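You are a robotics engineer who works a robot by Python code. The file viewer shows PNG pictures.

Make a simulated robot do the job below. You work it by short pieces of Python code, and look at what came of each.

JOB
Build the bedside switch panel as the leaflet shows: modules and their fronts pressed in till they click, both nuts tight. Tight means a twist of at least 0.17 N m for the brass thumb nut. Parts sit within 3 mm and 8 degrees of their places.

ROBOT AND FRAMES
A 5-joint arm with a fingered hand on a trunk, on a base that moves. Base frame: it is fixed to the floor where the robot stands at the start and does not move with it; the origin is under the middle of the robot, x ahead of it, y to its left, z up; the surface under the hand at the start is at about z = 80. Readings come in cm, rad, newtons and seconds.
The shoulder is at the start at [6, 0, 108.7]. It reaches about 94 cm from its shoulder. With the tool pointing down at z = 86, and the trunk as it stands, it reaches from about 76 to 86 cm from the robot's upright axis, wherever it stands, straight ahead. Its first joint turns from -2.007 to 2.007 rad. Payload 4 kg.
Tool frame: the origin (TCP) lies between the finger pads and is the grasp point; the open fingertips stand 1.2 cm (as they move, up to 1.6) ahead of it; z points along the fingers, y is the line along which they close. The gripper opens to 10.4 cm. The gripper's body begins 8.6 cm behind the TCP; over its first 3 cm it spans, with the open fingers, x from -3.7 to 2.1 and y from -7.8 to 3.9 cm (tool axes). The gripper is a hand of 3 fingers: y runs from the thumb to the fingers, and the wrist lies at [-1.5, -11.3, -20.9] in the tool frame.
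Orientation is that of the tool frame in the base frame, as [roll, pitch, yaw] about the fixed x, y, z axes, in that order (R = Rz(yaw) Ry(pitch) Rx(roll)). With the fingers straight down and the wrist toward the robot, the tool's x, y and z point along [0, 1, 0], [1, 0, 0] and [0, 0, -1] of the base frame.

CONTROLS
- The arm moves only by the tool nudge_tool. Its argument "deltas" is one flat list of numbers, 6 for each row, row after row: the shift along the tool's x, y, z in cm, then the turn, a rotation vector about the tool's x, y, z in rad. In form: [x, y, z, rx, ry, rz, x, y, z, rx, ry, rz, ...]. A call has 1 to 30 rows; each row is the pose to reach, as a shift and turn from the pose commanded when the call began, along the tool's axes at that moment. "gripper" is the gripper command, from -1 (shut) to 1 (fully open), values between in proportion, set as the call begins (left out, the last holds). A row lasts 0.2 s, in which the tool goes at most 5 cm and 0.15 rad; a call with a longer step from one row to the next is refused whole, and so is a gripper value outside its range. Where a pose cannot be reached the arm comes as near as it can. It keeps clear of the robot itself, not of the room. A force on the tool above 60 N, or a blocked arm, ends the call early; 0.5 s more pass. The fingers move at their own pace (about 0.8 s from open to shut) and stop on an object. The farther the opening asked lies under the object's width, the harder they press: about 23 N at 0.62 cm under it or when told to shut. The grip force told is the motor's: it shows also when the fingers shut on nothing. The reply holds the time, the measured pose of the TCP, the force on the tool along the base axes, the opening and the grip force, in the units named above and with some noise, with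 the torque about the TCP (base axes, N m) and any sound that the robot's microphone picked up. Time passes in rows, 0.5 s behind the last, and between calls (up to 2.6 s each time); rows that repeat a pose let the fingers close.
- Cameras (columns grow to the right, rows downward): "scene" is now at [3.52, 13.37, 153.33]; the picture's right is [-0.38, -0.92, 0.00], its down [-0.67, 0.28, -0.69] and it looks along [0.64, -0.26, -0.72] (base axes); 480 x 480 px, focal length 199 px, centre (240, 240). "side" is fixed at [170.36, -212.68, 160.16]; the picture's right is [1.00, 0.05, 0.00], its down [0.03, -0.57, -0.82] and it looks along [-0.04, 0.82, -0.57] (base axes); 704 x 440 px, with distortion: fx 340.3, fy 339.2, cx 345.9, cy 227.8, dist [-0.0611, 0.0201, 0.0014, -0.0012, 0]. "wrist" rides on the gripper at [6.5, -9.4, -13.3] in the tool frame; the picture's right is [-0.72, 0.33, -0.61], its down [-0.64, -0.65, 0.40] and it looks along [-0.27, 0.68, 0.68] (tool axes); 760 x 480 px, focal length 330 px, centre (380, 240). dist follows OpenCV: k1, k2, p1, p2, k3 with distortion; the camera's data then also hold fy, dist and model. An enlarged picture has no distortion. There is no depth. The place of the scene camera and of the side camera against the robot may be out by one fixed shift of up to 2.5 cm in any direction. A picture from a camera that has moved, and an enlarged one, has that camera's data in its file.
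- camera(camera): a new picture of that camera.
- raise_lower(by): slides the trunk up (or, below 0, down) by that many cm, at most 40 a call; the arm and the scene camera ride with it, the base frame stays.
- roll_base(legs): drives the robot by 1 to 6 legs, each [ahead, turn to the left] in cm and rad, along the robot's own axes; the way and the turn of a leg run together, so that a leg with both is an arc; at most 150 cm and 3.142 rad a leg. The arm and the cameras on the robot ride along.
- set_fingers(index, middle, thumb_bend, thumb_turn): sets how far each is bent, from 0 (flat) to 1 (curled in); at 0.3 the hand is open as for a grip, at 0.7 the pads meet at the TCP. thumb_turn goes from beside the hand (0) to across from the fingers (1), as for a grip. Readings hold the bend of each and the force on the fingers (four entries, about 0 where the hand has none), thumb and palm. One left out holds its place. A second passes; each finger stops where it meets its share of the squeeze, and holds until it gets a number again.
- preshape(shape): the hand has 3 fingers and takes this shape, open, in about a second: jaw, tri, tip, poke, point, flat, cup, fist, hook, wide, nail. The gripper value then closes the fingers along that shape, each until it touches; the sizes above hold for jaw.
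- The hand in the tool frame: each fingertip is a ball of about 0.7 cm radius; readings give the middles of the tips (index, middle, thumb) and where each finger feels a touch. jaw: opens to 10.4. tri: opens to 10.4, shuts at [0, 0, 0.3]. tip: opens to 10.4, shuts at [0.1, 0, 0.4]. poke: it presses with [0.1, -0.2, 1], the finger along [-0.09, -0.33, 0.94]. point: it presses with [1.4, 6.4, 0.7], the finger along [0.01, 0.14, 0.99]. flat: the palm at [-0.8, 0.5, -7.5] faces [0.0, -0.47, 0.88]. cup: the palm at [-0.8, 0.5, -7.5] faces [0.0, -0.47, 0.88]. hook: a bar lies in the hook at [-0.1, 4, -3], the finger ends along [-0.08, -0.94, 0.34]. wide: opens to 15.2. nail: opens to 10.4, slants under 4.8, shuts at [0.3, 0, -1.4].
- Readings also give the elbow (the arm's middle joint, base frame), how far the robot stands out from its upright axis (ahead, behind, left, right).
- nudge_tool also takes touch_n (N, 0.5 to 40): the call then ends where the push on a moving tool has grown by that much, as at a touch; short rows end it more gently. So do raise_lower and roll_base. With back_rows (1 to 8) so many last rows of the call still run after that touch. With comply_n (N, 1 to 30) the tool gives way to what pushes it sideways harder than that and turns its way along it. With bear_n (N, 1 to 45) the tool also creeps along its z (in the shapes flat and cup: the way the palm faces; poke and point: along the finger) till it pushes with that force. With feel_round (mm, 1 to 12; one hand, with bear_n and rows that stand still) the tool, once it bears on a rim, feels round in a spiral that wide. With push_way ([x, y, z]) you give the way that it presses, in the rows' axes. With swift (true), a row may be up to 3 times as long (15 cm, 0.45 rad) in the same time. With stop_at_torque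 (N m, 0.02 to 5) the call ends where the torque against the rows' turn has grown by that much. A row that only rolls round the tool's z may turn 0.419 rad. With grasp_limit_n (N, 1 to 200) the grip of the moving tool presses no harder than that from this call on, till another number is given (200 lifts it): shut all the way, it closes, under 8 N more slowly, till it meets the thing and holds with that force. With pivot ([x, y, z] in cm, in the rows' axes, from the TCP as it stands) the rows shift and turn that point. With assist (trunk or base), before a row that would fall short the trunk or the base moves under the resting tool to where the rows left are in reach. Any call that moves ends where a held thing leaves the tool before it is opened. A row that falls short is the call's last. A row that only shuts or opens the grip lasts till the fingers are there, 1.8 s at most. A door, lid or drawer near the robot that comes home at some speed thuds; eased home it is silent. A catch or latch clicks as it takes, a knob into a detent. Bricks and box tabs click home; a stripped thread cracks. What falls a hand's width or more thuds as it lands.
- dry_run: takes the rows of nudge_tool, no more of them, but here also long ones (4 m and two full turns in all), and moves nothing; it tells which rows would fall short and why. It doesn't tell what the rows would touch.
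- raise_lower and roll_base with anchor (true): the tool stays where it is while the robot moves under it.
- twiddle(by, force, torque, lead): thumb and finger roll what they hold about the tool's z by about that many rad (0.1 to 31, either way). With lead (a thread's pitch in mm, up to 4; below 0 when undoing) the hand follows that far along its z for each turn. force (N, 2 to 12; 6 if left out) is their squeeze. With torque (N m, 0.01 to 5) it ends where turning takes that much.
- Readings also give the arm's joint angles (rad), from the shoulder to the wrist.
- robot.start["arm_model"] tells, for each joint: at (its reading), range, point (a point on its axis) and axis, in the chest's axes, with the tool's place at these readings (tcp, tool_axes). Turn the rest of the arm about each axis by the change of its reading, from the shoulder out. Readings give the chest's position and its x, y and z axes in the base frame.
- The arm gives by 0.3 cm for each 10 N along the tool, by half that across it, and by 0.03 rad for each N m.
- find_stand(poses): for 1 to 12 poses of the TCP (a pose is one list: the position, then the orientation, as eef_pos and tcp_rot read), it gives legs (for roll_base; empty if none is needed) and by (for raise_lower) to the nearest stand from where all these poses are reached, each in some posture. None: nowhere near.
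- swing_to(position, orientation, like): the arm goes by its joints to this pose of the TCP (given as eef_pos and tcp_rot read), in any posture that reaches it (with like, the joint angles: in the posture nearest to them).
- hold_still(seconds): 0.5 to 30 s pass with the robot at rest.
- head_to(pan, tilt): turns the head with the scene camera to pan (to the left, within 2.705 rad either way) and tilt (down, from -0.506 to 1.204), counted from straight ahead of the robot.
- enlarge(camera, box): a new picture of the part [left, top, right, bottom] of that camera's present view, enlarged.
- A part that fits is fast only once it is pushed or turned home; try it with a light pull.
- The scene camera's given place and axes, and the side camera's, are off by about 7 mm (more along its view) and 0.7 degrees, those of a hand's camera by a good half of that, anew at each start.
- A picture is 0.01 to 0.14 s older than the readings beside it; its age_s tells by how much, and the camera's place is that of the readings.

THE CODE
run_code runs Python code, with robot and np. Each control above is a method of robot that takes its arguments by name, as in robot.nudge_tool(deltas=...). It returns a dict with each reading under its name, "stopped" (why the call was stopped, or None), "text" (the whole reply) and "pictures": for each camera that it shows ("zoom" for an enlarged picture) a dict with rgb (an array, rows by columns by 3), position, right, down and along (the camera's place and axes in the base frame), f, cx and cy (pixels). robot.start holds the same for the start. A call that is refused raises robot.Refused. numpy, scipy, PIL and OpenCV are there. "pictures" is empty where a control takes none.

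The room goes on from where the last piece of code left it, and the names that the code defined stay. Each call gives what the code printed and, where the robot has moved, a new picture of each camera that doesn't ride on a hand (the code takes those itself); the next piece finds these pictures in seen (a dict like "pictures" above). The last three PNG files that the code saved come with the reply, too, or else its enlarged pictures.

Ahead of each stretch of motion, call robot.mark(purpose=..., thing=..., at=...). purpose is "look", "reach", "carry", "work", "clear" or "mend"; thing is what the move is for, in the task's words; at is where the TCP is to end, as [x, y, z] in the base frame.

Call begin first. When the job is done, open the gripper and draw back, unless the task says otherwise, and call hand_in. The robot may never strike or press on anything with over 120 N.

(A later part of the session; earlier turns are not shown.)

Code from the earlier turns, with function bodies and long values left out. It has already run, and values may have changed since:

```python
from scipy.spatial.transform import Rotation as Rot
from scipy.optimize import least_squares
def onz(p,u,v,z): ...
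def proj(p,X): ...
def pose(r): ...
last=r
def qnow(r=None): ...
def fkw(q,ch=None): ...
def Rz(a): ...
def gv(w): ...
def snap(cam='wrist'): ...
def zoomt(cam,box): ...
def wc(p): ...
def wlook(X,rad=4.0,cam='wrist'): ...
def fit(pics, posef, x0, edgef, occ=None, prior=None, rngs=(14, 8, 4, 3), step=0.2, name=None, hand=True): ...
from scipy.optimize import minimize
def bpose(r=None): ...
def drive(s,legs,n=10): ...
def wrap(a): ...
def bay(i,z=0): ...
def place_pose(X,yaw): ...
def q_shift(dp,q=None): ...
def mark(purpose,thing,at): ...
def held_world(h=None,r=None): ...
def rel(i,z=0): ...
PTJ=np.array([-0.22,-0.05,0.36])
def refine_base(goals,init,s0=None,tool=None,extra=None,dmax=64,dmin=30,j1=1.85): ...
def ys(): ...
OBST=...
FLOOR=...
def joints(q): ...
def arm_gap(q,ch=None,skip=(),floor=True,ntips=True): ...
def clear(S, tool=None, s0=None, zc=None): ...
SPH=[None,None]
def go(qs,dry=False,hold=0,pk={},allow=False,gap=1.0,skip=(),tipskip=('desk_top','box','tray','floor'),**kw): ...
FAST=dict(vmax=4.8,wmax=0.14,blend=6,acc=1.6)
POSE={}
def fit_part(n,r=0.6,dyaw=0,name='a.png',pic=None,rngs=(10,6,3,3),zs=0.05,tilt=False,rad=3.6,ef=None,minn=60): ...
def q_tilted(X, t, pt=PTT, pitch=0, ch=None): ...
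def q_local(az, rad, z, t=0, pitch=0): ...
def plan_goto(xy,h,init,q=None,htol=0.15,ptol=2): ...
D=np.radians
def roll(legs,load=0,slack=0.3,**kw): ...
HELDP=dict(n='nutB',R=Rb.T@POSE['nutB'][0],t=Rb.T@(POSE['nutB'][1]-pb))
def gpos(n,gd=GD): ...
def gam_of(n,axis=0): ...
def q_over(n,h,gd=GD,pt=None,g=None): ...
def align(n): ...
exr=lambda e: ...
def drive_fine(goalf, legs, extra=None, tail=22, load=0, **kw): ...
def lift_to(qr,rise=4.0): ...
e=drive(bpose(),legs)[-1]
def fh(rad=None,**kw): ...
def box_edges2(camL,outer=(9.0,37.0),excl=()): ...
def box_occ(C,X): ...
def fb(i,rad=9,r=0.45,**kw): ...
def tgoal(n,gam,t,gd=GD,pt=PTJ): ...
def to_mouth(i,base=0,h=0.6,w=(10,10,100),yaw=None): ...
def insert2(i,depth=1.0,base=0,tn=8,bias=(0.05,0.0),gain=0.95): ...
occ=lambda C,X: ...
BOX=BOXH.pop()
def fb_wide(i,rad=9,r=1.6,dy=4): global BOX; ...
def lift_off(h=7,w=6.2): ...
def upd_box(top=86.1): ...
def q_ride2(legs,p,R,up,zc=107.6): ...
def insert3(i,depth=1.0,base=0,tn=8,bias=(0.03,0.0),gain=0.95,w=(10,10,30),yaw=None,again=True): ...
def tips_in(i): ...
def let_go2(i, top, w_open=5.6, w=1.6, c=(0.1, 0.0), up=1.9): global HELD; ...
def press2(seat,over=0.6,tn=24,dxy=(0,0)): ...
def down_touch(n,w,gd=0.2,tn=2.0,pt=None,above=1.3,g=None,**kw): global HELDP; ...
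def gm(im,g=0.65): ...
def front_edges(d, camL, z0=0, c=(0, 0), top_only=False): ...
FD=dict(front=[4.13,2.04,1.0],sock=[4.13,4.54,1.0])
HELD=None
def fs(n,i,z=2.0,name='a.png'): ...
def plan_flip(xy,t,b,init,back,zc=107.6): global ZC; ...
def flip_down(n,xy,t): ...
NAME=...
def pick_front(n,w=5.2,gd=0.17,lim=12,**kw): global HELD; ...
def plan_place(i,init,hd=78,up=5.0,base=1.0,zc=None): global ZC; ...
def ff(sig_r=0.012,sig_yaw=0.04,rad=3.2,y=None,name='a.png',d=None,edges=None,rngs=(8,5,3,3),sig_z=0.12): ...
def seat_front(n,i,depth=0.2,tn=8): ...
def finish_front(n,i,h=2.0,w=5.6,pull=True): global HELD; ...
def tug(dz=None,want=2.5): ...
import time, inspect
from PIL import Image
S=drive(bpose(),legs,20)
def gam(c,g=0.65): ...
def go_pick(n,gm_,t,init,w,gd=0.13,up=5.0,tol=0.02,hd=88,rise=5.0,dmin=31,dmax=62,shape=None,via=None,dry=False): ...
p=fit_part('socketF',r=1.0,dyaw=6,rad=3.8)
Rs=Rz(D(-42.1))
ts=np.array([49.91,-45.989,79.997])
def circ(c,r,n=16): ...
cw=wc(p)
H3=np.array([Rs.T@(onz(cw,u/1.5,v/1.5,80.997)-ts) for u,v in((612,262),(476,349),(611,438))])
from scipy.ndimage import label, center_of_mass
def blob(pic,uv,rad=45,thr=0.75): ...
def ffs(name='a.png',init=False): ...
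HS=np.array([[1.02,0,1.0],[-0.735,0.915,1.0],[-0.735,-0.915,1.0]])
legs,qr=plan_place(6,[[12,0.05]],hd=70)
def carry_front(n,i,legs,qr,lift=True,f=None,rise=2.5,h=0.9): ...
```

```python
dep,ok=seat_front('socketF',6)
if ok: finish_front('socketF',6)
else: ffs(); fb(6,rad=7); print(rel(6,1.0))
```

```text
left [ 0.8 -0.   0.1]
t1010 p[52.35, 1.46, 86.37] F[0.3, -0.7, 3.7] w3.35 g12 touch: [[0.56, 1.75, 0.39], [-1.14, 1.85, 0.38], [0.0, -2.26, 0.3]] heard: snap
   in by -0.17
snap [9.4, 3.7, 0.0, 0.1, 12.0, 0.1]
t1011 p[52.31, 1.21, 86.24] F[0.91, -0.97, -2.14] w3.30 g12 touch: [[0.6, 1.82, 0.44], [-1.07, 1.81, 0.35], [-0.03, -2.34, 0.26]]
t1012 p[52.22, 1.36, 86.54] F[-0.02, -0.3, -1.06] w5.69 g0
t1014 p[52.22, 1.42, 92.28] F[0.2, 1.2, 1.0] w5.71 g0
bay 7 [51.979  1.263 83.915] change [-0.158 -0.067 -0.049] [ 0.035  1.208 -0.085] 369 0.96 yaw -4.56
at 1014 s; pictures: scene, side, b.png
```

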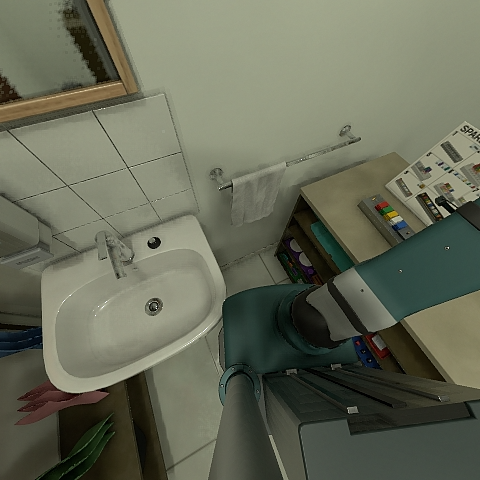

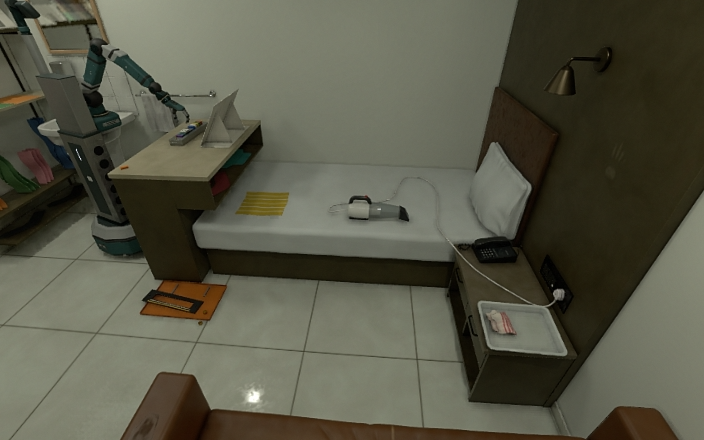

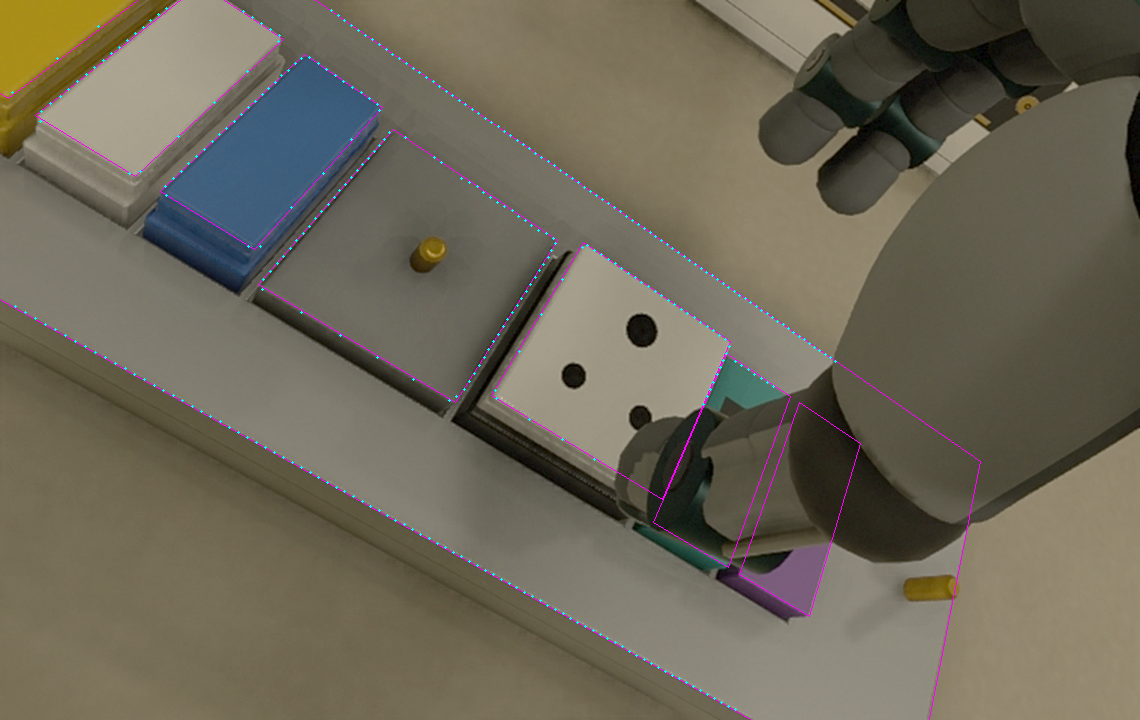

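```python
OBST.pop('orangeF',None)
go_pick('orangeF',40,-2,[[-80,0.35]],5.6,up=7,hd=88,rise=0,dry=True)
```

```text
legs [[-78.12, 0.8896]] cost 86 viol -0.000 end [ -0.7 -81.2] 119 [(-1.2, 39.4, 83)]
[ 1.44  0.41  2.16 -0.07 -0.08] [ 46.2 -11.7  88.2]
6 (1.0, 'box', 'index') every row is in reach
at 1014 s; pictures: scene, side
```

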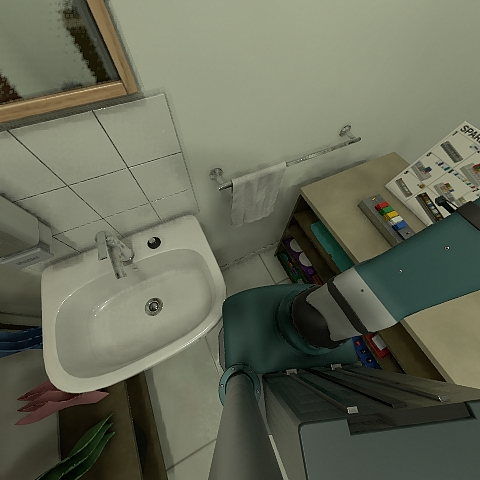

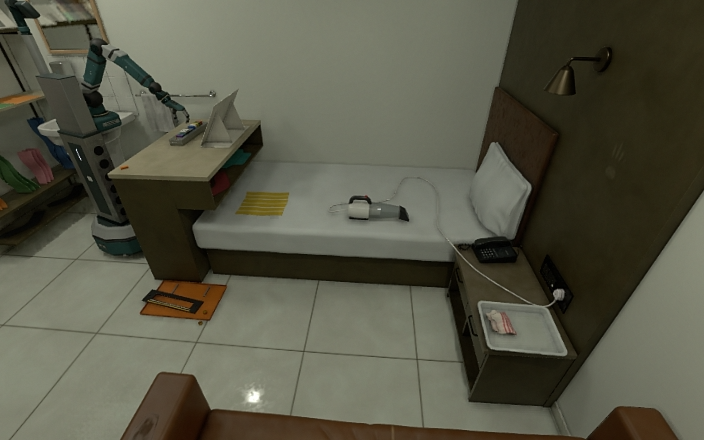

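```python
g=tgoal('orangeF',40,-2,gd=0.13); SPH[1]=None
legs=refine_base([(*g,0.02)],[[-80,0.5]],tool=qnow(),extra=lambda e:15*abs(wrap(e[2]-D(95))),dmin=33,dmax=60)
mark('reach',NAME['orangeF'],g[0])
roll(legs)
r=go([q_over('orangeF',4.5,gd=0.13)],gripper=gv(5.6),pk=dict(FAST,vend=0.5),tipskip=())
p=fit_part('orangeF',r=1.6,dyaw=12,rad=3.0)
```

```text
legs [[-80.89, 0.7542]] cost 88 viol 0.000 end [ -5.8 -84.8] 111 [(-1.2, 44.9, 75)]
t1019 p[31.41, -40.35, 92.36] F[0.5, -0.4, -0.4] w5.71 g0
base [ -5.89 -84.81] 111.0 planned [ -5.8  -84.76] 111.3 read [-6.0, -84.83, 1.936]
t1021 p[36.38, -44.73, 85.76] F[0.2, 0.3, 0.6] w5.71 g0
orangeF centre [ 36.567 -45.049  80.498] moved [ 0.047 -0.049 -0.002] turn [-0.3] x axis az 39.7 151 0.94
at 1021 s; pictures: scene, side, a.png
```

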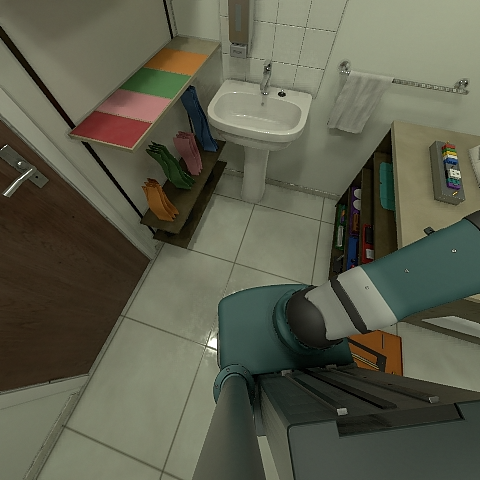

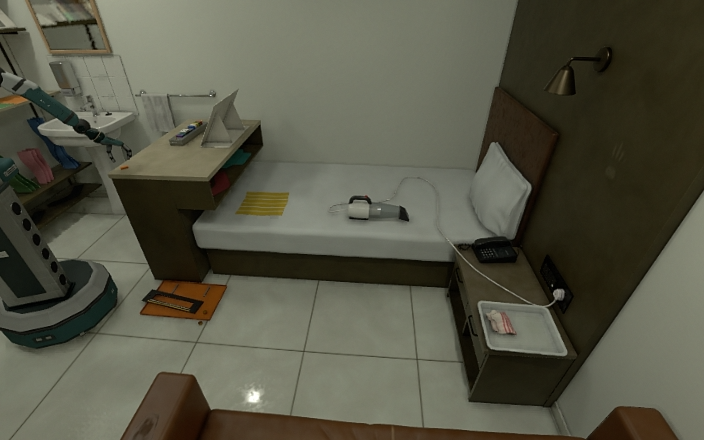

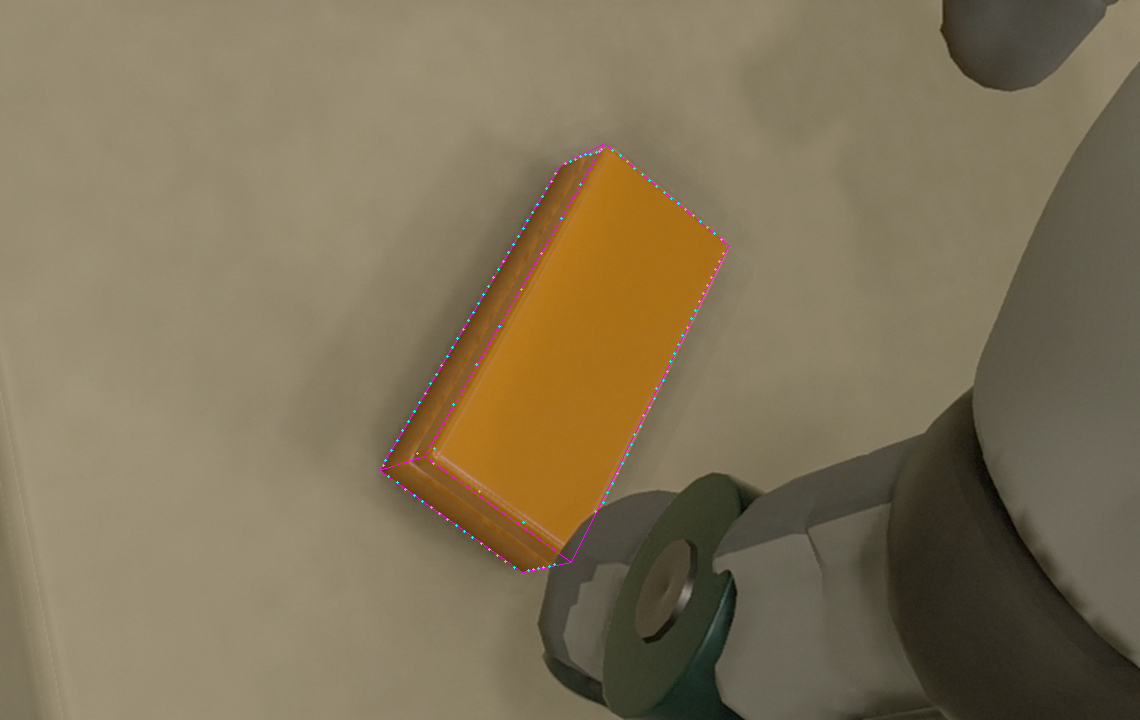

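```python
pick_front('orangeF',w=5.2)
legs,qr=plan_place(8,[[80,-0.7]],hd=75)
```

```text
tilt -2.6
t1023 p[36.47, -44.87, 81.36] F[-0.3, 0.8, 0.3] w5.13 g0
   miss [ 0.01 -0.03  0.18] [[0.55, 3.3, 0.45], [-1.17, 3.37, 0.38], [0.02, -3.4, 0.23]]
t1025 p[36.48, -44.88, 81.36] F[0.23, 0.18, 0.05] w3.65 g12 touch: [[0.63, 1.97, 0.37], [-1.16, 2.04, 0.32], [0.04, -2.05, 0.31]]
   forces [7.2, 3.8, 0.0, 0.1, 10.8, 0.0] [[0.53, 2.5, 0.38], [-1.03, 2.49, 0.42], [0.05, -2.61, 0.33]]
t1026 p[36.43, -44.75, 84.43] F[-0.4, 0.4, 0.6] w3.47 g12 touch: [[0.59, 1.99, 0.4], [-1.11, 1.88, 0.44], [0.02, -2.07, 0.33]]
[7.0, 4.2, 0.0, 0.1, 11.4, 0.1]
held [-0.123 -0.06   1.216] turn [-0.2 -0.  -0. ] 90 0.98
[-0.123 -0.06   1.216] [-0.2 -0.  -0. ]
legs [[82.69, -0.6287]] cost 85 viol 0.000 end [-10.3  -3.4] 75 [(0.0, 49.5, 83)]
[ 1.45  0.57  1.77  0.16 -0.07] True
at 1026 s; pictures: scene, side, a.png
```

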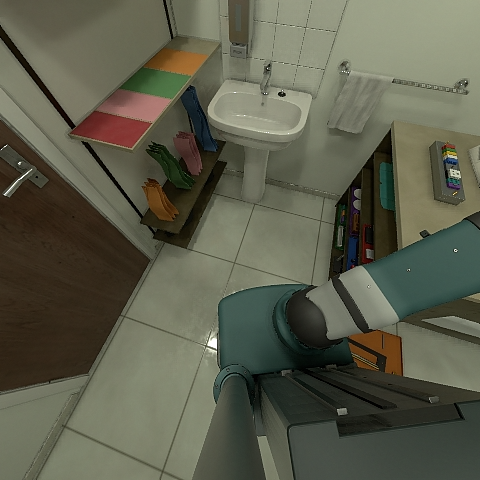

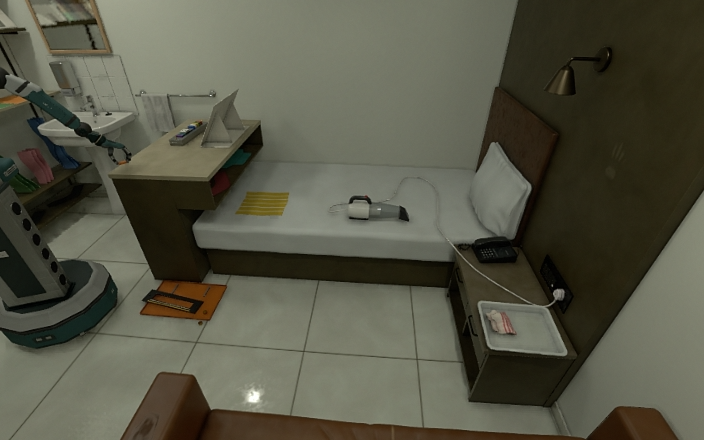

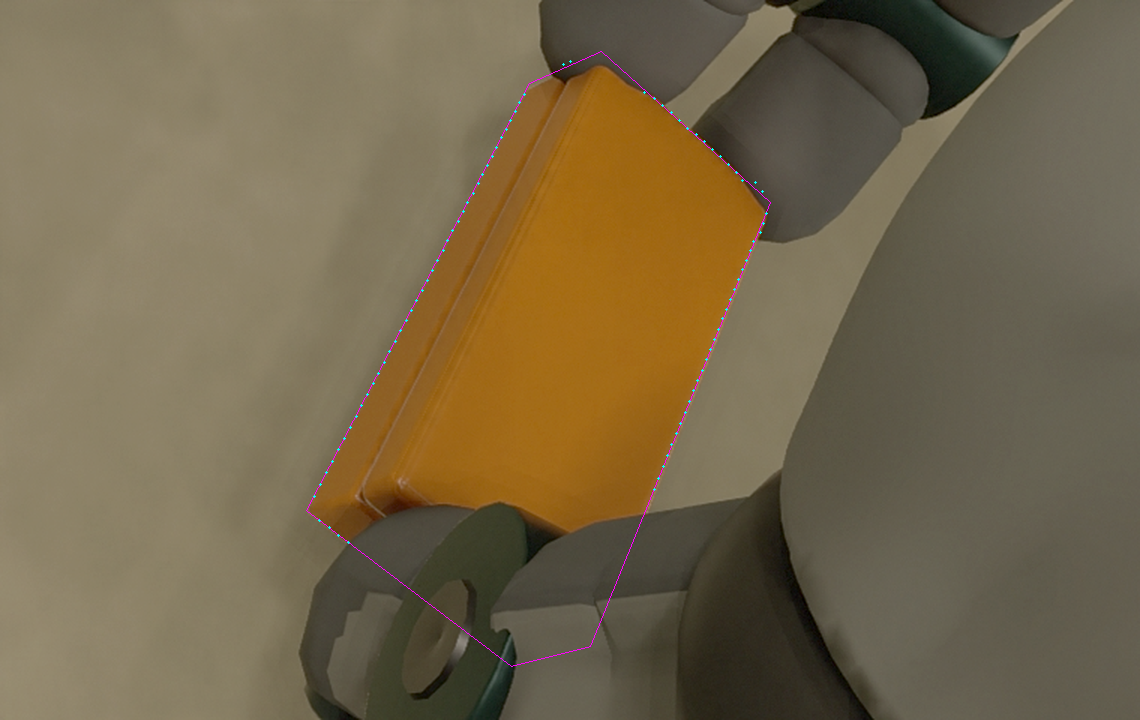

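```python
carry_front('orangeF',8,legs,qr)
```

```text
t1028 p[44.96, -49.45, 91.01] F[-0.6, 0.1, 0.4] w3.47 g12 touch: [[0.59, 1.95, 0.44], [-1.05, 1.99, 0.44], [-0.07, -2.14, 0.3]]
held [-0.118 -0.069  1.209] turn [-0.1  0.1  0. ] 90 0.99
t1031 p[47.2, -15.55, 90.93] F[0.5, 0.0, -0.7] w3.47 g12 touch: [[0.58, 2.0, 0.48], [-1.1, 2.06, 0.43], [-0.07, -2.1, 0.26]]
base [-14.1  -24.33] 84.4 planned [-14.14 -25.23] 84.6 read [-14.08, -24.4, 1.471]
legs [[21.37, -0.1673]] cost 22 viol 0.000 end [-10.2  -3.3] 75 [(0.0, 49.4, 83)]
t1033 p[51.71, -4.74, 90.96] F[0.0, -0.2, -1.1] w3.47 g12 touch: [[0.45, 1.98, 0.41], [-0.95, 1.98, 0.36], [0.02, -2.09, 0.28]]
base [-10.22  -2.98] 74.7 planned [-10.24  -3.33] 74.8 read [-10.06, -3.06, 1.305]
line error -0.40 deg
held [-0.123 -0.067  1.197] turn [-0.1 -0.1  0.1] 92 0.98
bay 9 [51.558 -4.863 83.995] change [0.076 0.104 0.08 ] [ 0.188  0.462 -0.025] 321 0.97 yaw -4.58
orientation error [-0.319  0.047 -0.025]
t1034 p[51.57, -4.94, 86.99] F[-0.3, -0.1, 0.5] w3.47 g12 touch: [[0.52, 1.97, 0.32], [-1.01, 1.89, 0.39], [0.0, -2.0, 0.27]]
held [-0.137 -0.08   1.178] turn [-0.3 -0.2  1.1] 89 0.98
bay 9 [51.506 -5.037 83.89 ] change [-0.051 -0.173 -0.105] [ 0.073  0.622 -0.033] 215 0.98 yaw -4.62
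(array([-0.03 , -0.089,  0.93 ]), array([-0.254, -0.134, -1.25 ]))
at 1035 s; pictures: scene, side, a.png, b.png
```

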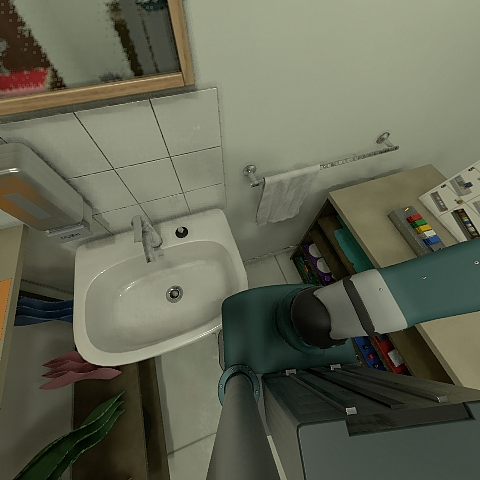

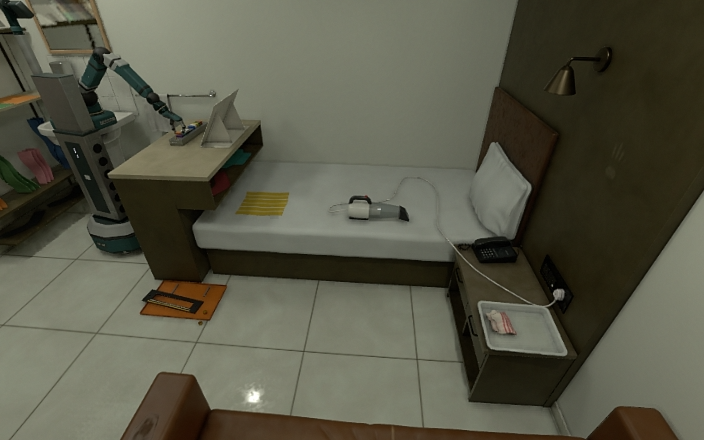

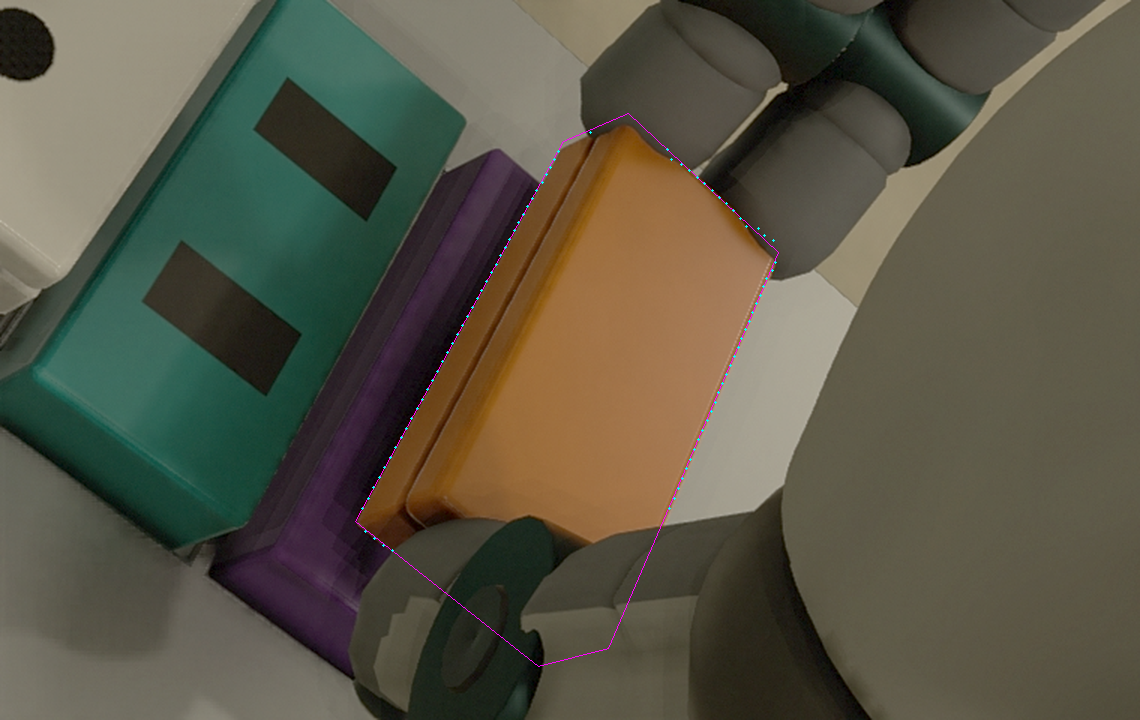

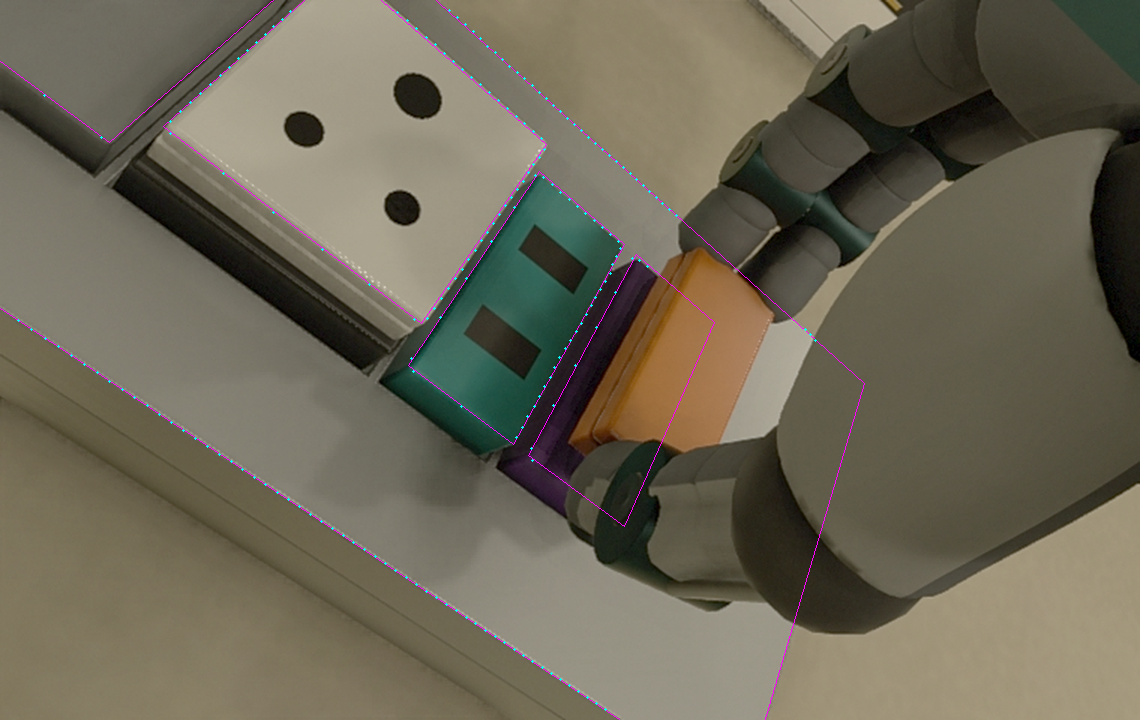

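```python
HELD['R']=Rot.from_rotvec([0,0,D(-0.6)]).as_matrix()@HELD['R']
dep,ok=seat_front('orangeF',8)
if ok: finish_front('orangeF',8)
else: ff(); fb(8,rad=7); print(rel(8,1.0))
```

```text
left [-0.6  0.1 -0. ]
t1036 p[51.67, -4.82, 86.24] F[-1.7, 0.0, 4.8] w3.54 g11 touch: [[0.42, 1.86, 0.31], [-0.91, 1.93, 0.37], [-0.01, -2.21, 0.38]] heard: snap
   in by -0.18
snap [6.8, 4.1, 0.0, 0.1, 12.7, 0.0]
t1037 p[51.71, -4.8, 86.21] F[-0.51, -0.53, -1.91] w3.47 g12 touch: [[0.59, 1.97, 0.43], [-0.94, 1.85, 0.43], [-0.02, -2.18, 0.3]]
t1038 p[51.7, -4.73, 86.44] F[-0.22, 0.01, -0.9] w5.50 g0
t1039 p[51.69, -4.67, 92.43] F[1.2, -0.4, -0.1] w5.51 g0
bay 9 [51.558 -4.846 84.032] change [0.051 0.191 0.142] [0.049 0.858 0.071] 347 0.97 yaw -4.55
at 1039 s; pictures: scene, side, b.png
```

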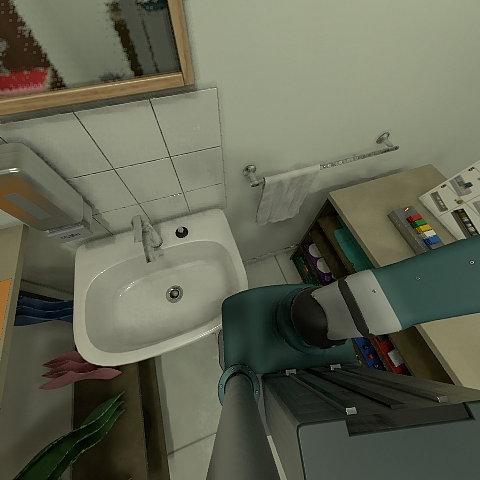

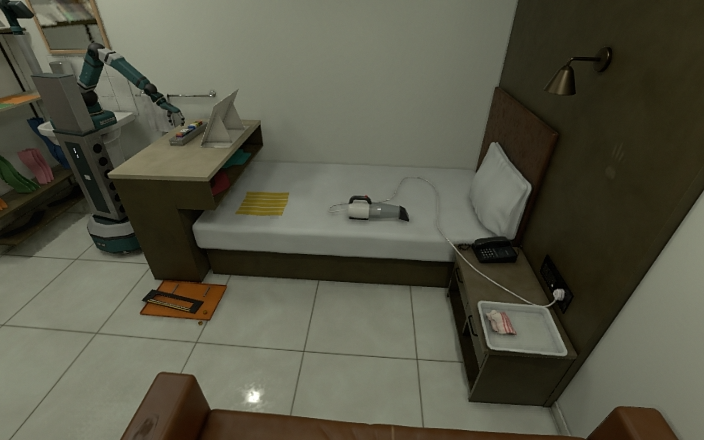

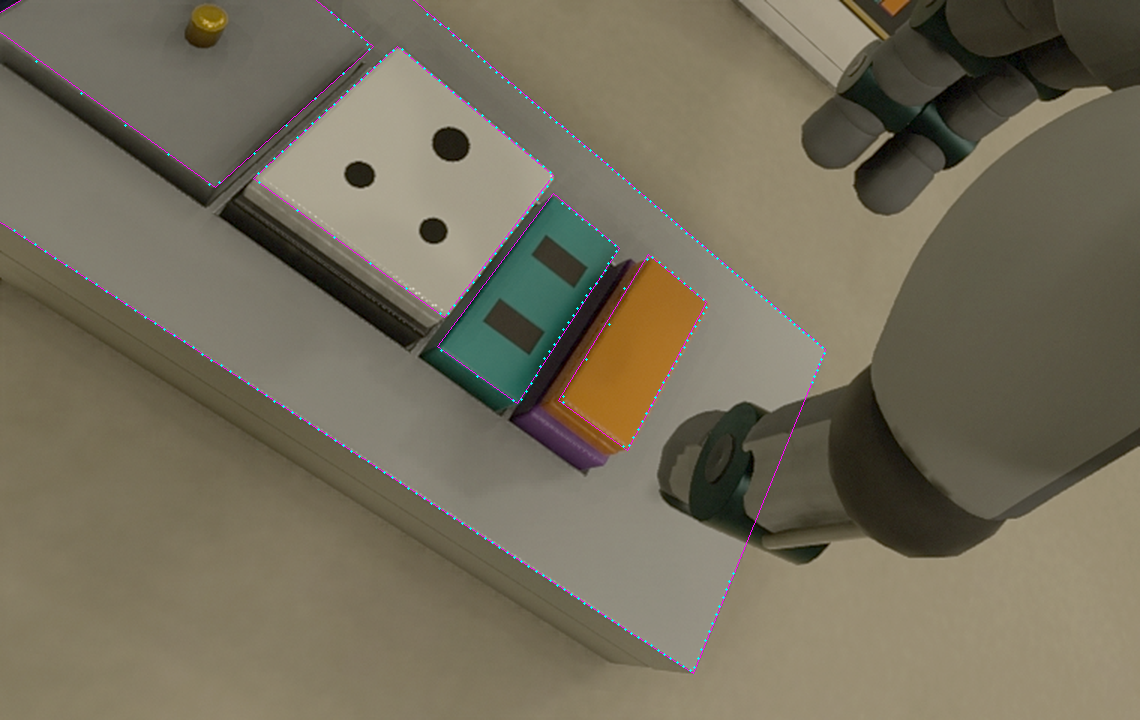

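```python
for k in ('sofa','sofaback','bed','night','plinth','chest','handles','wallE','wallS','tray','plate','bin','desk_body'): print(k,np.round(OBST[k][0],0).tolist(),OBST[k][1:])
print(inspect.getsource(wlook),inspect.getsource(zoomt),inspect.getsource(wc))
s=robot.camera(camera='side')['pictures']['side']
uv=proj(s,np.array([[229,-156,0.7],[229,-140,0]])); print(uv)
Image.fromarray(s['rgb']).save('a.png')
```

```text
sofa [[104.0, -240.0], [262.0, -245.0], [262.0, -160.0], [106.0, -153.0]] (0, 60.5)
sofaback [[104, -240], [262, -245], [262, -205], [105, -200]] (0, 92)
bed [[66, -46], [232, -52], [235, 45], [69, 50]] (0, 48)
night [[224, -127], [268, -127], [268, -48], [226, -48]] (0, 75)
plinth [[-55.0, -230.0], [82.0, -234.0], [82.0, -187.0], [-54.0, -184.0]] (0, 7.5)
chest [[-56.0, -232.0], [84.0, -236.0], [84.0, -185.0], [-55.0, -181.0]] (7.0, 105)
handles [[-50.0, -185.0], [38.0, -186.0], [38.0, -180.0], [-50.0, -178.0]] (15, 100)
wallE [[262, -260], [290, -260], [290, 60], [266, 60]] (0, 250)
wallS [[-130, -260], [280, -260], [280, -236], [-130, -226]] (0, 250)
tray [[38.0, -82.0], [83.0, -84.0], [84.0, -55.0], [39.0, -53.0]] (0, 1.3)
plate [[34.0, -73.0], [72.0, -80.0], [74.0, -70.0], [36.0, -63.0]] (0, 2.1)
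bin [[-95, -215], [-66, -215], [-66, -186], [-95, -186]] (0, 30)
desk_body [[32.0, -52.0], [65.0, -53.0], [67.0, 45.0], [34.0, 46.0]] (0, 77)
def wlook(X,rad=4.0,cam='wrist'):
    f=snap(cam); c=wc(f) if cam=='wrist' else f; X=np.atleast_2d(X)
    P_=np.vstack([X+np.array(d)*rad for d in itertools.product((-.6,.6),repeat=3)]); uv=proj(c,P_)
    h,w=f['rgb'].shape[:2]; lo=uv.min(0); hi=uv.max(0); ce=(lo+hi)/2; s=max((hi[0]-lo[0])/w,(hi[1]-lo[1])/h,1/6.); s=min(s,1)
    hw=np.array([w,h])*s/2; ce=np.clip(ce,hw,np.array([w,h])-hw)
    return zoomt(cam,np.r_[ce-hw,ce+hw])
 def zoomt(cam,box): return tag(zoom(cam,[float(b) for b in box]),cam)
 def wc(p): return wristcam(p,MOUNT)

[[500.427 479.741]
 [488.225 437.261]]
at 1039 s; pictures: a.png
```

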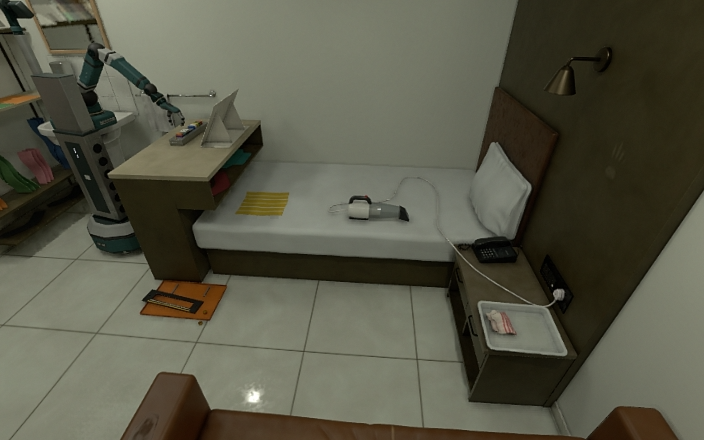

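```python
FLOOR['nutA']=(78.3,-86.4)
print(robot.start.keys())
for k in ('wallW','shelves'): print(k,np.round(OBST[k][0],0).tolist(),OBST[k][1:])
l1=plan_goto(np.array([-30,-118.]),D(60),[[-60,0.15],[-60,-0.4]],htol=0.3,ptol=6)
e1=drive(bpose(),l1)[-1]
qf=q_local(D(-15),55,90,t=D(-12)); print(qf.round(2))
def plan_from(s0,xy,h,init,q,htol=0.1,ptol=2):
    SPH[1]=None
    def L(x): return x.reshape(-1,2)*[30,1]
    def cons(x):
        S=drive(s0,L(x),14); e=S[-1]; return np.r_[clear(S[1:],q,s0)/10,(ptol**2-((e[:2]-xy)**2).sum())/50,htol-wrap(e[2]-h),htol+wrap(e[2]-h)]
    cost=lambda x:np.sqrt(L(x)[:,0]**2+(28*L(x)[:,1])**2+0.25).sum()/30
    s=minimize(cost,(np.array(init,float)/[30,1]).ravel(),constraints=dict(type='ineq',fun=cons),method='SLSQP',options=dict(maxiter=150))
    legs=[[round(float(a),2),round(float(t),4)] for a,t in L(s.x) if abs(a)>0.15 or abs(t)>0.003]; e=drive(s0,legs)[-1]
    print('legs',legs,'viol %.3f'%cons(s.x).min(),'end',e[:2].round(1),'%.0f'%np.degrees(e[2])); return legs if cons(s.x).min()>-5e-3 else None
l2=plan_from(e1,np.array([135,-114.]),D(3),[[30,-1.0],[70,0.2],[70,0.1]],qf,ptol=3)
```

```text
dict_keys(['stopped', 'text', 'clock', 'eef_pos', 'tcp_rot', 'contact_force', 'moment', 'width', 'grasp_force', 'shape', 'bend', 'finger forces', 'fingertips', 'joint angles', 'elbow', 'trunk travel left (down, up)', 'robot x, y, heading', 'stands out', 'chest position', 'chest axes', 'head pan, tilt', 'pictures', 'arm_model'])
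wallW [[-130, -250], [-102, -250], [-95, 60], [-130, 60]] (0, 250)
shelves [[-100, -44], [-72, -44], [-70, 55], [-100, 55]] (0, 200)
legs [[-49.85, 0.1583], [-60.86, -0.1151]] viol -0.000 end [ -29.5 -112. ] 77
[ 0.27  0.45  2.01  0.01 -0.34]
legs [[30.0, -1.0], [70.0, 0.2], [70.0, 0.1]] viol -185.320 end [110.4 -20.9] 37
at 1039 s; pictures: none, as the robot has not moved
```

```python
l1=plan_goto(np.array([-32,-132.]),D(45),[[-60,0.3],[-72,-0.8]],htol=0.1,ptol=4)
e1=drive(bpose(),l1)[-1]
l2=plan_from(e1,np.array([128,-113.]),D(5),[[30,-0.85],[75,0.05],[55,0.3]],qf,ptol=3,htol=0.2)
S=drive(e1,l2,20); print(S[::5].round(1)); print(clear(S,qf,e1).reshape(-1,len(S)).min(1).round(1))
```

```text
legs [[-84.42, 0.3221], [-44.5, -0.7407]] viol -0.000 end [ -32.5 -128. ] 51
legs [[-6.32, -0.3944], [68.6, -0.7109], [61.67, 0.5046]] viol -29.706 end [  90.2 -121. ] 16
Traceback (most recent call last):
  File "code354", line 4, in <module>
    S=drive(e1,l2,20); print(S[::5].round(1)); print(clear(S,qf,e1).reshape(-1,len(S)).min(1).round(1))
  File "code26", line 16, in drive
    for a,t in legs:
               ^^^^
TypeError: 'NoneType' object is not iterable
at 1039 s; pictures: none, as the robot has not moved
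```

```python
for x in (60,70,78,85,92,100,106,115,130):
    ys_=np.arange(-135,-100,1.); S=np.c_[np.full(len(ys_),x),ys_,np.full(len(ys_),D(15))]
    G=clear(S,qf).reshape(-1,len(S)); m=G.min(0); k=m.argmax(); print(x,ys_[k],m[k].round(1),G[:,k].round(1),ys_[m>0][[0,-1]] if (m>0).any() else None)
```

```text
60 -134.0 14.1 [ 43.9  44.5  14.1 147.8  65.5 153.8  14.4  43. ] [-135. -119.]
70 -130.0 7.0 [ 39.6  40.3   7.  148.9  61.1 150.9   7.8  47.2] [-135. -123.]
78 -126.0 3.0 [ 35.3  36.6   3.2 149.7  56.8 148.2   3.   51.5] [-130. -123.]
85 -123.0 0.6 [ 32.1  35.    0.9 151.2  53.5 146.    0.6  55.4] [-124. -123.]
92 -120.0 -0.3 [ 28.9  34.6   0.1 152.8  50.3 144.2  -0.3  60. ] None
100 -117.0 0.7 [ 26.4  36.    0.7 155.4  47.2 142.9   0.9  65.4] [-117. -116.]
106 -114.0 2.5 [ 24.5  37.4   3.2 157.1  44.9 141.6   2.5  70.4] [-117. -111.]
115 -110.0 7.0 [ 23.5  41.3   7.3 160.4  43.2 140.7   7.   78. ] [-117. -101.]
130 -102.0 16.3 [ 24.3  50.3  16.3 166.2  40.4 139.4  17.4  64.3] [-118. -101.]
at 1039 s; pictures: none, as the robot has not moved
```

```python
FLOOR['nutA']=(77.5,-84.0)
l2=plan_from(e1,np.array([128,-111.]),D(12),[[30,-0.95],[60,0.0],[70,0.35]],qf,ptol=3,htol=0.2)
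S=drive(e1,l2,20); print(np.c_[S[::5,:2],np.degrees(S[::5,2])].round(1)); print(clear(S,qf,e1).reshape(-1,len(S)).min(1).round(1))
```

```text
legs [[24.08, -0.8645], [62.37, -0.1168], [75.46, 0.4446]] viol -0.000 end [ 125.  -110.7] 20
[[ -32.5 -128.    50.7]
 [ -28.2 -123.8   38.3]
 [ -23.1 -120.6   26. ]
 [ -17.5 -118.6   13.6]
 [ -11.5 -117.8    1.2]
 [   4.1 -117.7   -0.5]
 [  19.7 -118.1   -2.1]
 [  35.2 -118.9   -3.8]
 [  50.8 -120.2   -5.5]
 [  69.6 -120.9    0.9]
 [  88.4 -119.6    7.2]
 [ 107.  -116.2   13.6]
 [ 125.  -110.7   20. ]]
[ 26.9  28.8   0.  110.8  47.1 138.1  -0.1  41.6]
at 1039 s; pictures: none, as the robot has not moved
```

```python
mark('reach','knob',[229,-156,1.2])
roll(l1)
r=go([qf],pk=dict(FAST,vend=0.8),tipskip=()); assert np.linalg.norm(pose(r)[0]-fkw(qf)[0])<1.5
l2=plan_from(bpose(),np.array([128,-111.]),D(12),l2,qnow(),ptol=3,htol=0.2); assert l2 and len(l2)==3
roll(l2[:2])
l3=plan_from(bpose(),np.array([130,-110.]),D(12),[[l2[2][0]/2,l2[2][1]/2]]*2,qnow(),ptol=3,htol=0.2)
```

```text
t1046 p[24.09, -154.41, 92.27] F[-0.1, -0.1, 0.0] w5.51 g0
base [ -32.02 -128.23] 51.2 planned [ -32.51 -128.04] 50.7 read [-31.93, -128.41, 0.893]
t1050 p[16.16, -91.12, 90.32] F[0.1, 0.0, 0.2] w5.51 g0
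legs [[23.9, -0.8663], [62.07, -0.1211], [75.45, 0.4437]] viol -0.000 end [ 125.  -110.7] 20
t1056 p[108.2, -140.26, 90.26] F[-0.4, -0.6, 0.1] w5.51 g0
base [  50.79 -120.15] -5.7 planned [  50.77 -120.17] -5.5 read [50.62, -120.62, -0.096]
legs [[38.68, 0.2325], [39.13, 0.2603]] viol -0.000 end [ 127.1 -109.4] 22
at 1056 s; pictures: scene, side
```

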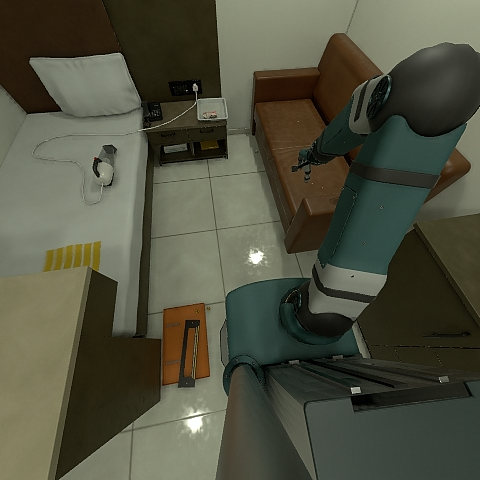

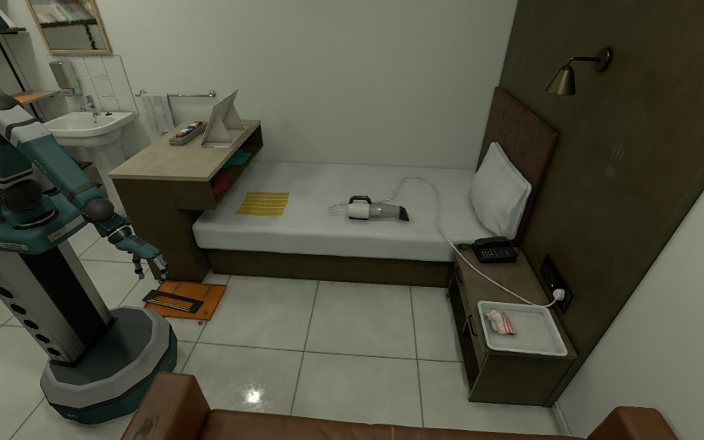

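```python
z=wlook(np.array([229,-156,0.7]),rad=25,cam='scene'); Image.fromarray(gm(z['rgb'])).save('a.png')
print(proj(z,np.array([[229,-156,0.7]])))
roll(l3)
z2=wlook(np.array([229,-156,0.7]),rad=14,cam='scene'); Image.fromarray(gm(z2['rgb'])).save('b.png'); print(proj(z2,np.array([[229,-156,0.7]])))
z3=wlook(np.array([229,-156,0.7]),rad=14); Image.fromarray(gm(z3['rgb'])).save('c.png'); print(proj(wc(z3),np.array([[229,-156,0.7]])))
```

```text
[[231.204 243.345]]
t1060 p[187.42, -99.95, 90.32] F[0.3, 0.5, 0.2] w5.51 g0
base [ 127.42 -109.45] 22.6 planned [ 127.06 -109.41] 22.5 read [127.35, -109.82, 0.394]
[[237.325 241.315]]
[[385.215 216.633]]
at 1060 s; pictures: scene, side, a.png, b.png, c.png
```

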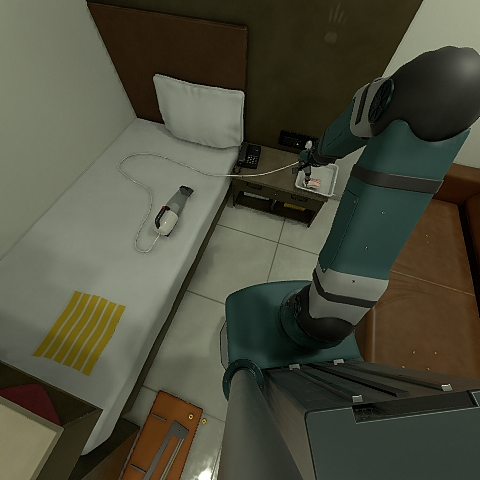

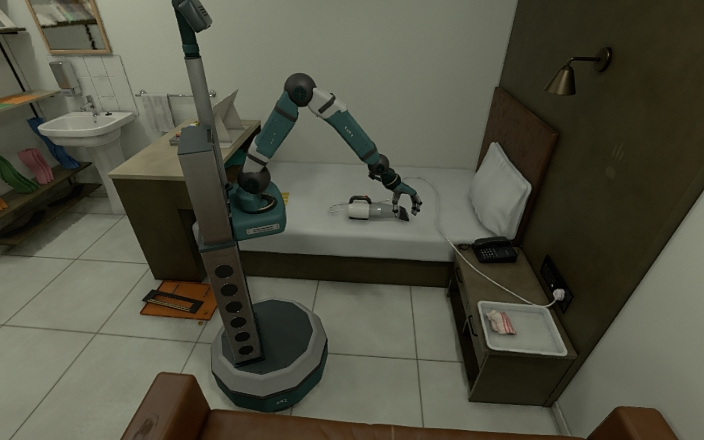

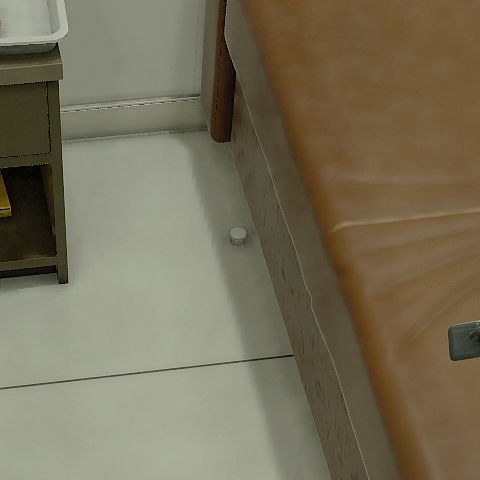

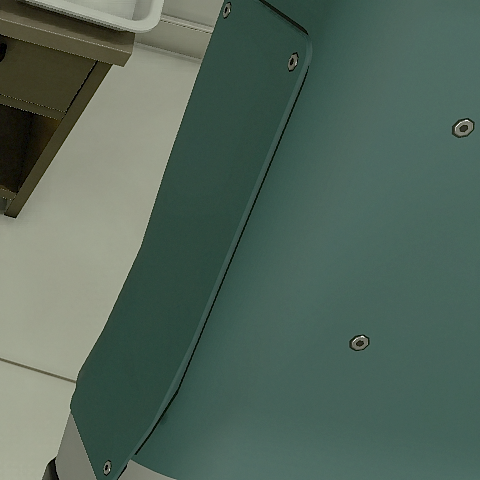

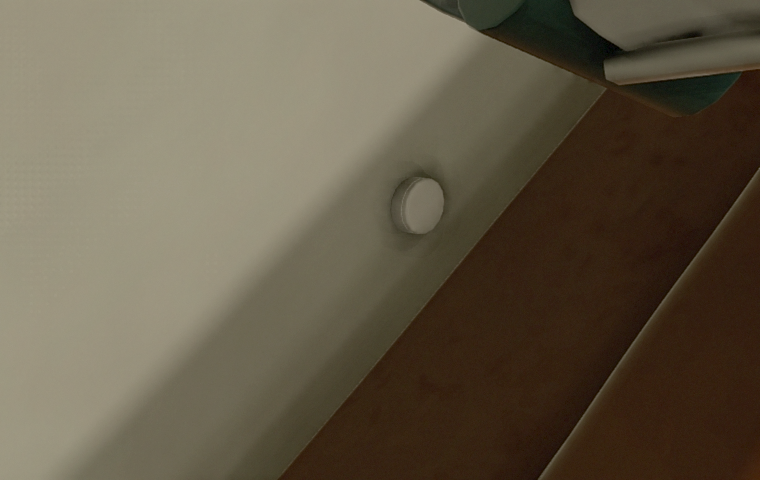

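```python
c3=wc(z3)
K=onz(c3,423,206,1.35); print('knob',K,onz(z,238,233,1.35))
def plane(c,p1,p2):
    a=onz(c,*p1,0)-c['position']; b=onz(c,*p2,0)-c['position']; n=np.cross(a,b); n/=np.linalg.norm(n); return n,n@np.array(c['position'])
def line2(P1,P2,xs=(200,229)):
    return [np.r_[x,np.linalg.solve([P1[0][1:],P2[0][1:]],[P1[1]-P1[0][0]*x,P2[1]-P2[0][0]*x])].round(1) for x in xs]
print('lower edge',line2(plane(z,(232,150),(330,480)),plane(c3,(607,88),(277,480))))
print('frame top',line2(plane(z,(238,90),(365,480)),plane(c3,(760,165),(538,480))))
print([onz(c3,u,v,0).round(1) for u,v in((607,88),(277,480))], z['position'],c3['position'])
print('arm rest foot',onz(z,220,141,0))
z4=wlook(K,rad=4); Image.fromarray(gm(z4['rgb'])).save('a.png')
z5=snap('wrist'); Image.fromarray(gm(z5['rgb'])).save('b.png'); print(last['trunk travel left (down, up)'])
```

```text
knob [ 231.092 -157.114    1.35 ] [ 230.602 -157.582    1.35 ]
lower edge [array([ 200. , -158.2,    5.7]), array([ 229. , -159.9,    4. ])]
frame top [array([ 200. , -155.1,   27.1]), array([ 229. , -156.5,   25.9])]
[array([ 247.7, -162.9,   -0. ]), array([ 216.9, -162.3,   -0. ])] [  54.27 -104.01  149.36] [175.585 -95.068 102.251]
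arm rest foot [ 257.813 -160.681    0.   ]
[-58.7, 40.3]
at 1060 s; pictures: a.png, b.png
```

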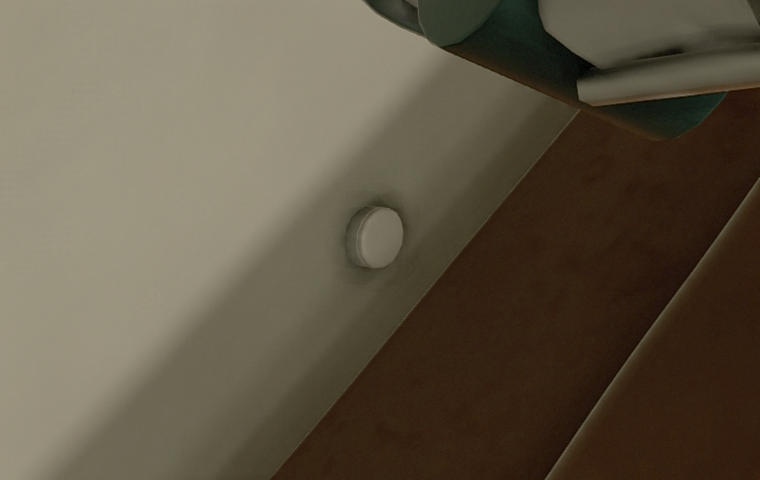

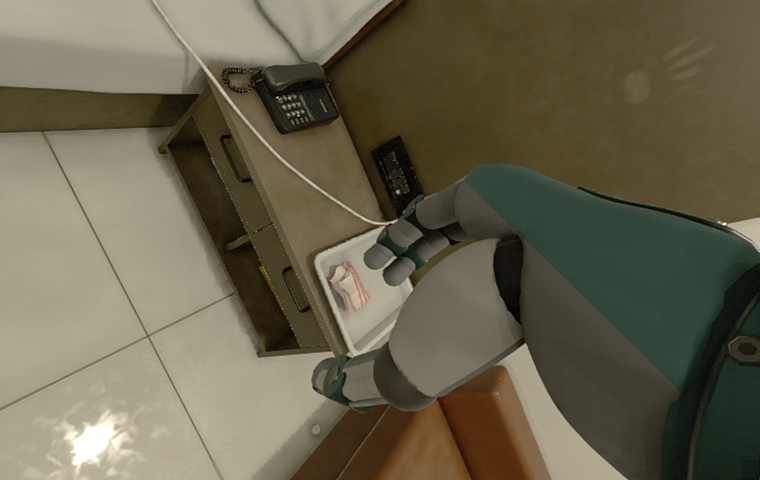

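```python
OBST['cushion']=([(120,-200),(250,-205),(250,-157.3),(120,-152)],23,48)
POSE['knob']=(np.eye(3),np.r_[K[:2],0.]); FLOOR['knob']=tuple(K[:2])
l4=plan_goto(np.array([171.5,-120.2]),D(-33),[[22,-0.9],[25,-0.1]],htol=0.06,ptol=0.8)
e=drive(bpose(),l4)[-1]
for zc_ in (62.6,57.6):
  chl=(np.r_[e[:2],zc_],Rz(e[2]))
  for t in (-12,-20):
    q=q_tilted(np.r_[K[:2],1.0],D(t),pt=PTJ,ch=chl); R=fkw(q,chl)[1]; J=joints(q)[0]
    print(zc_,t,q.round(2),'gam %.1f'%np.degrees(np.arctan2(R[1,1],R[0,1])),arm_gap(q,chl,floor=False),arm_gap(q,chl,floor=False,skip=('sofa',)),'d %.1f'%np.linalg.norm(J[3]-J[1]))
```

```text
legs [[26.01, -0.7804], [20.9, -0.1292]] viol -0.047 end [ 171.6 -118.5] -30
Traceback (most recent call last):
  File "code360", line 4, in <module>
    e=drive(bpose(),l4)[-1]
      ~~~~~^^^^^^^^^^^^
  File "code26", line 16, in drive
    for a,t in legs:
               ^^^^
TypeError: 'NoneType' object is not iterable
at 1060 s; pictures: none, as the robot has not moved
```

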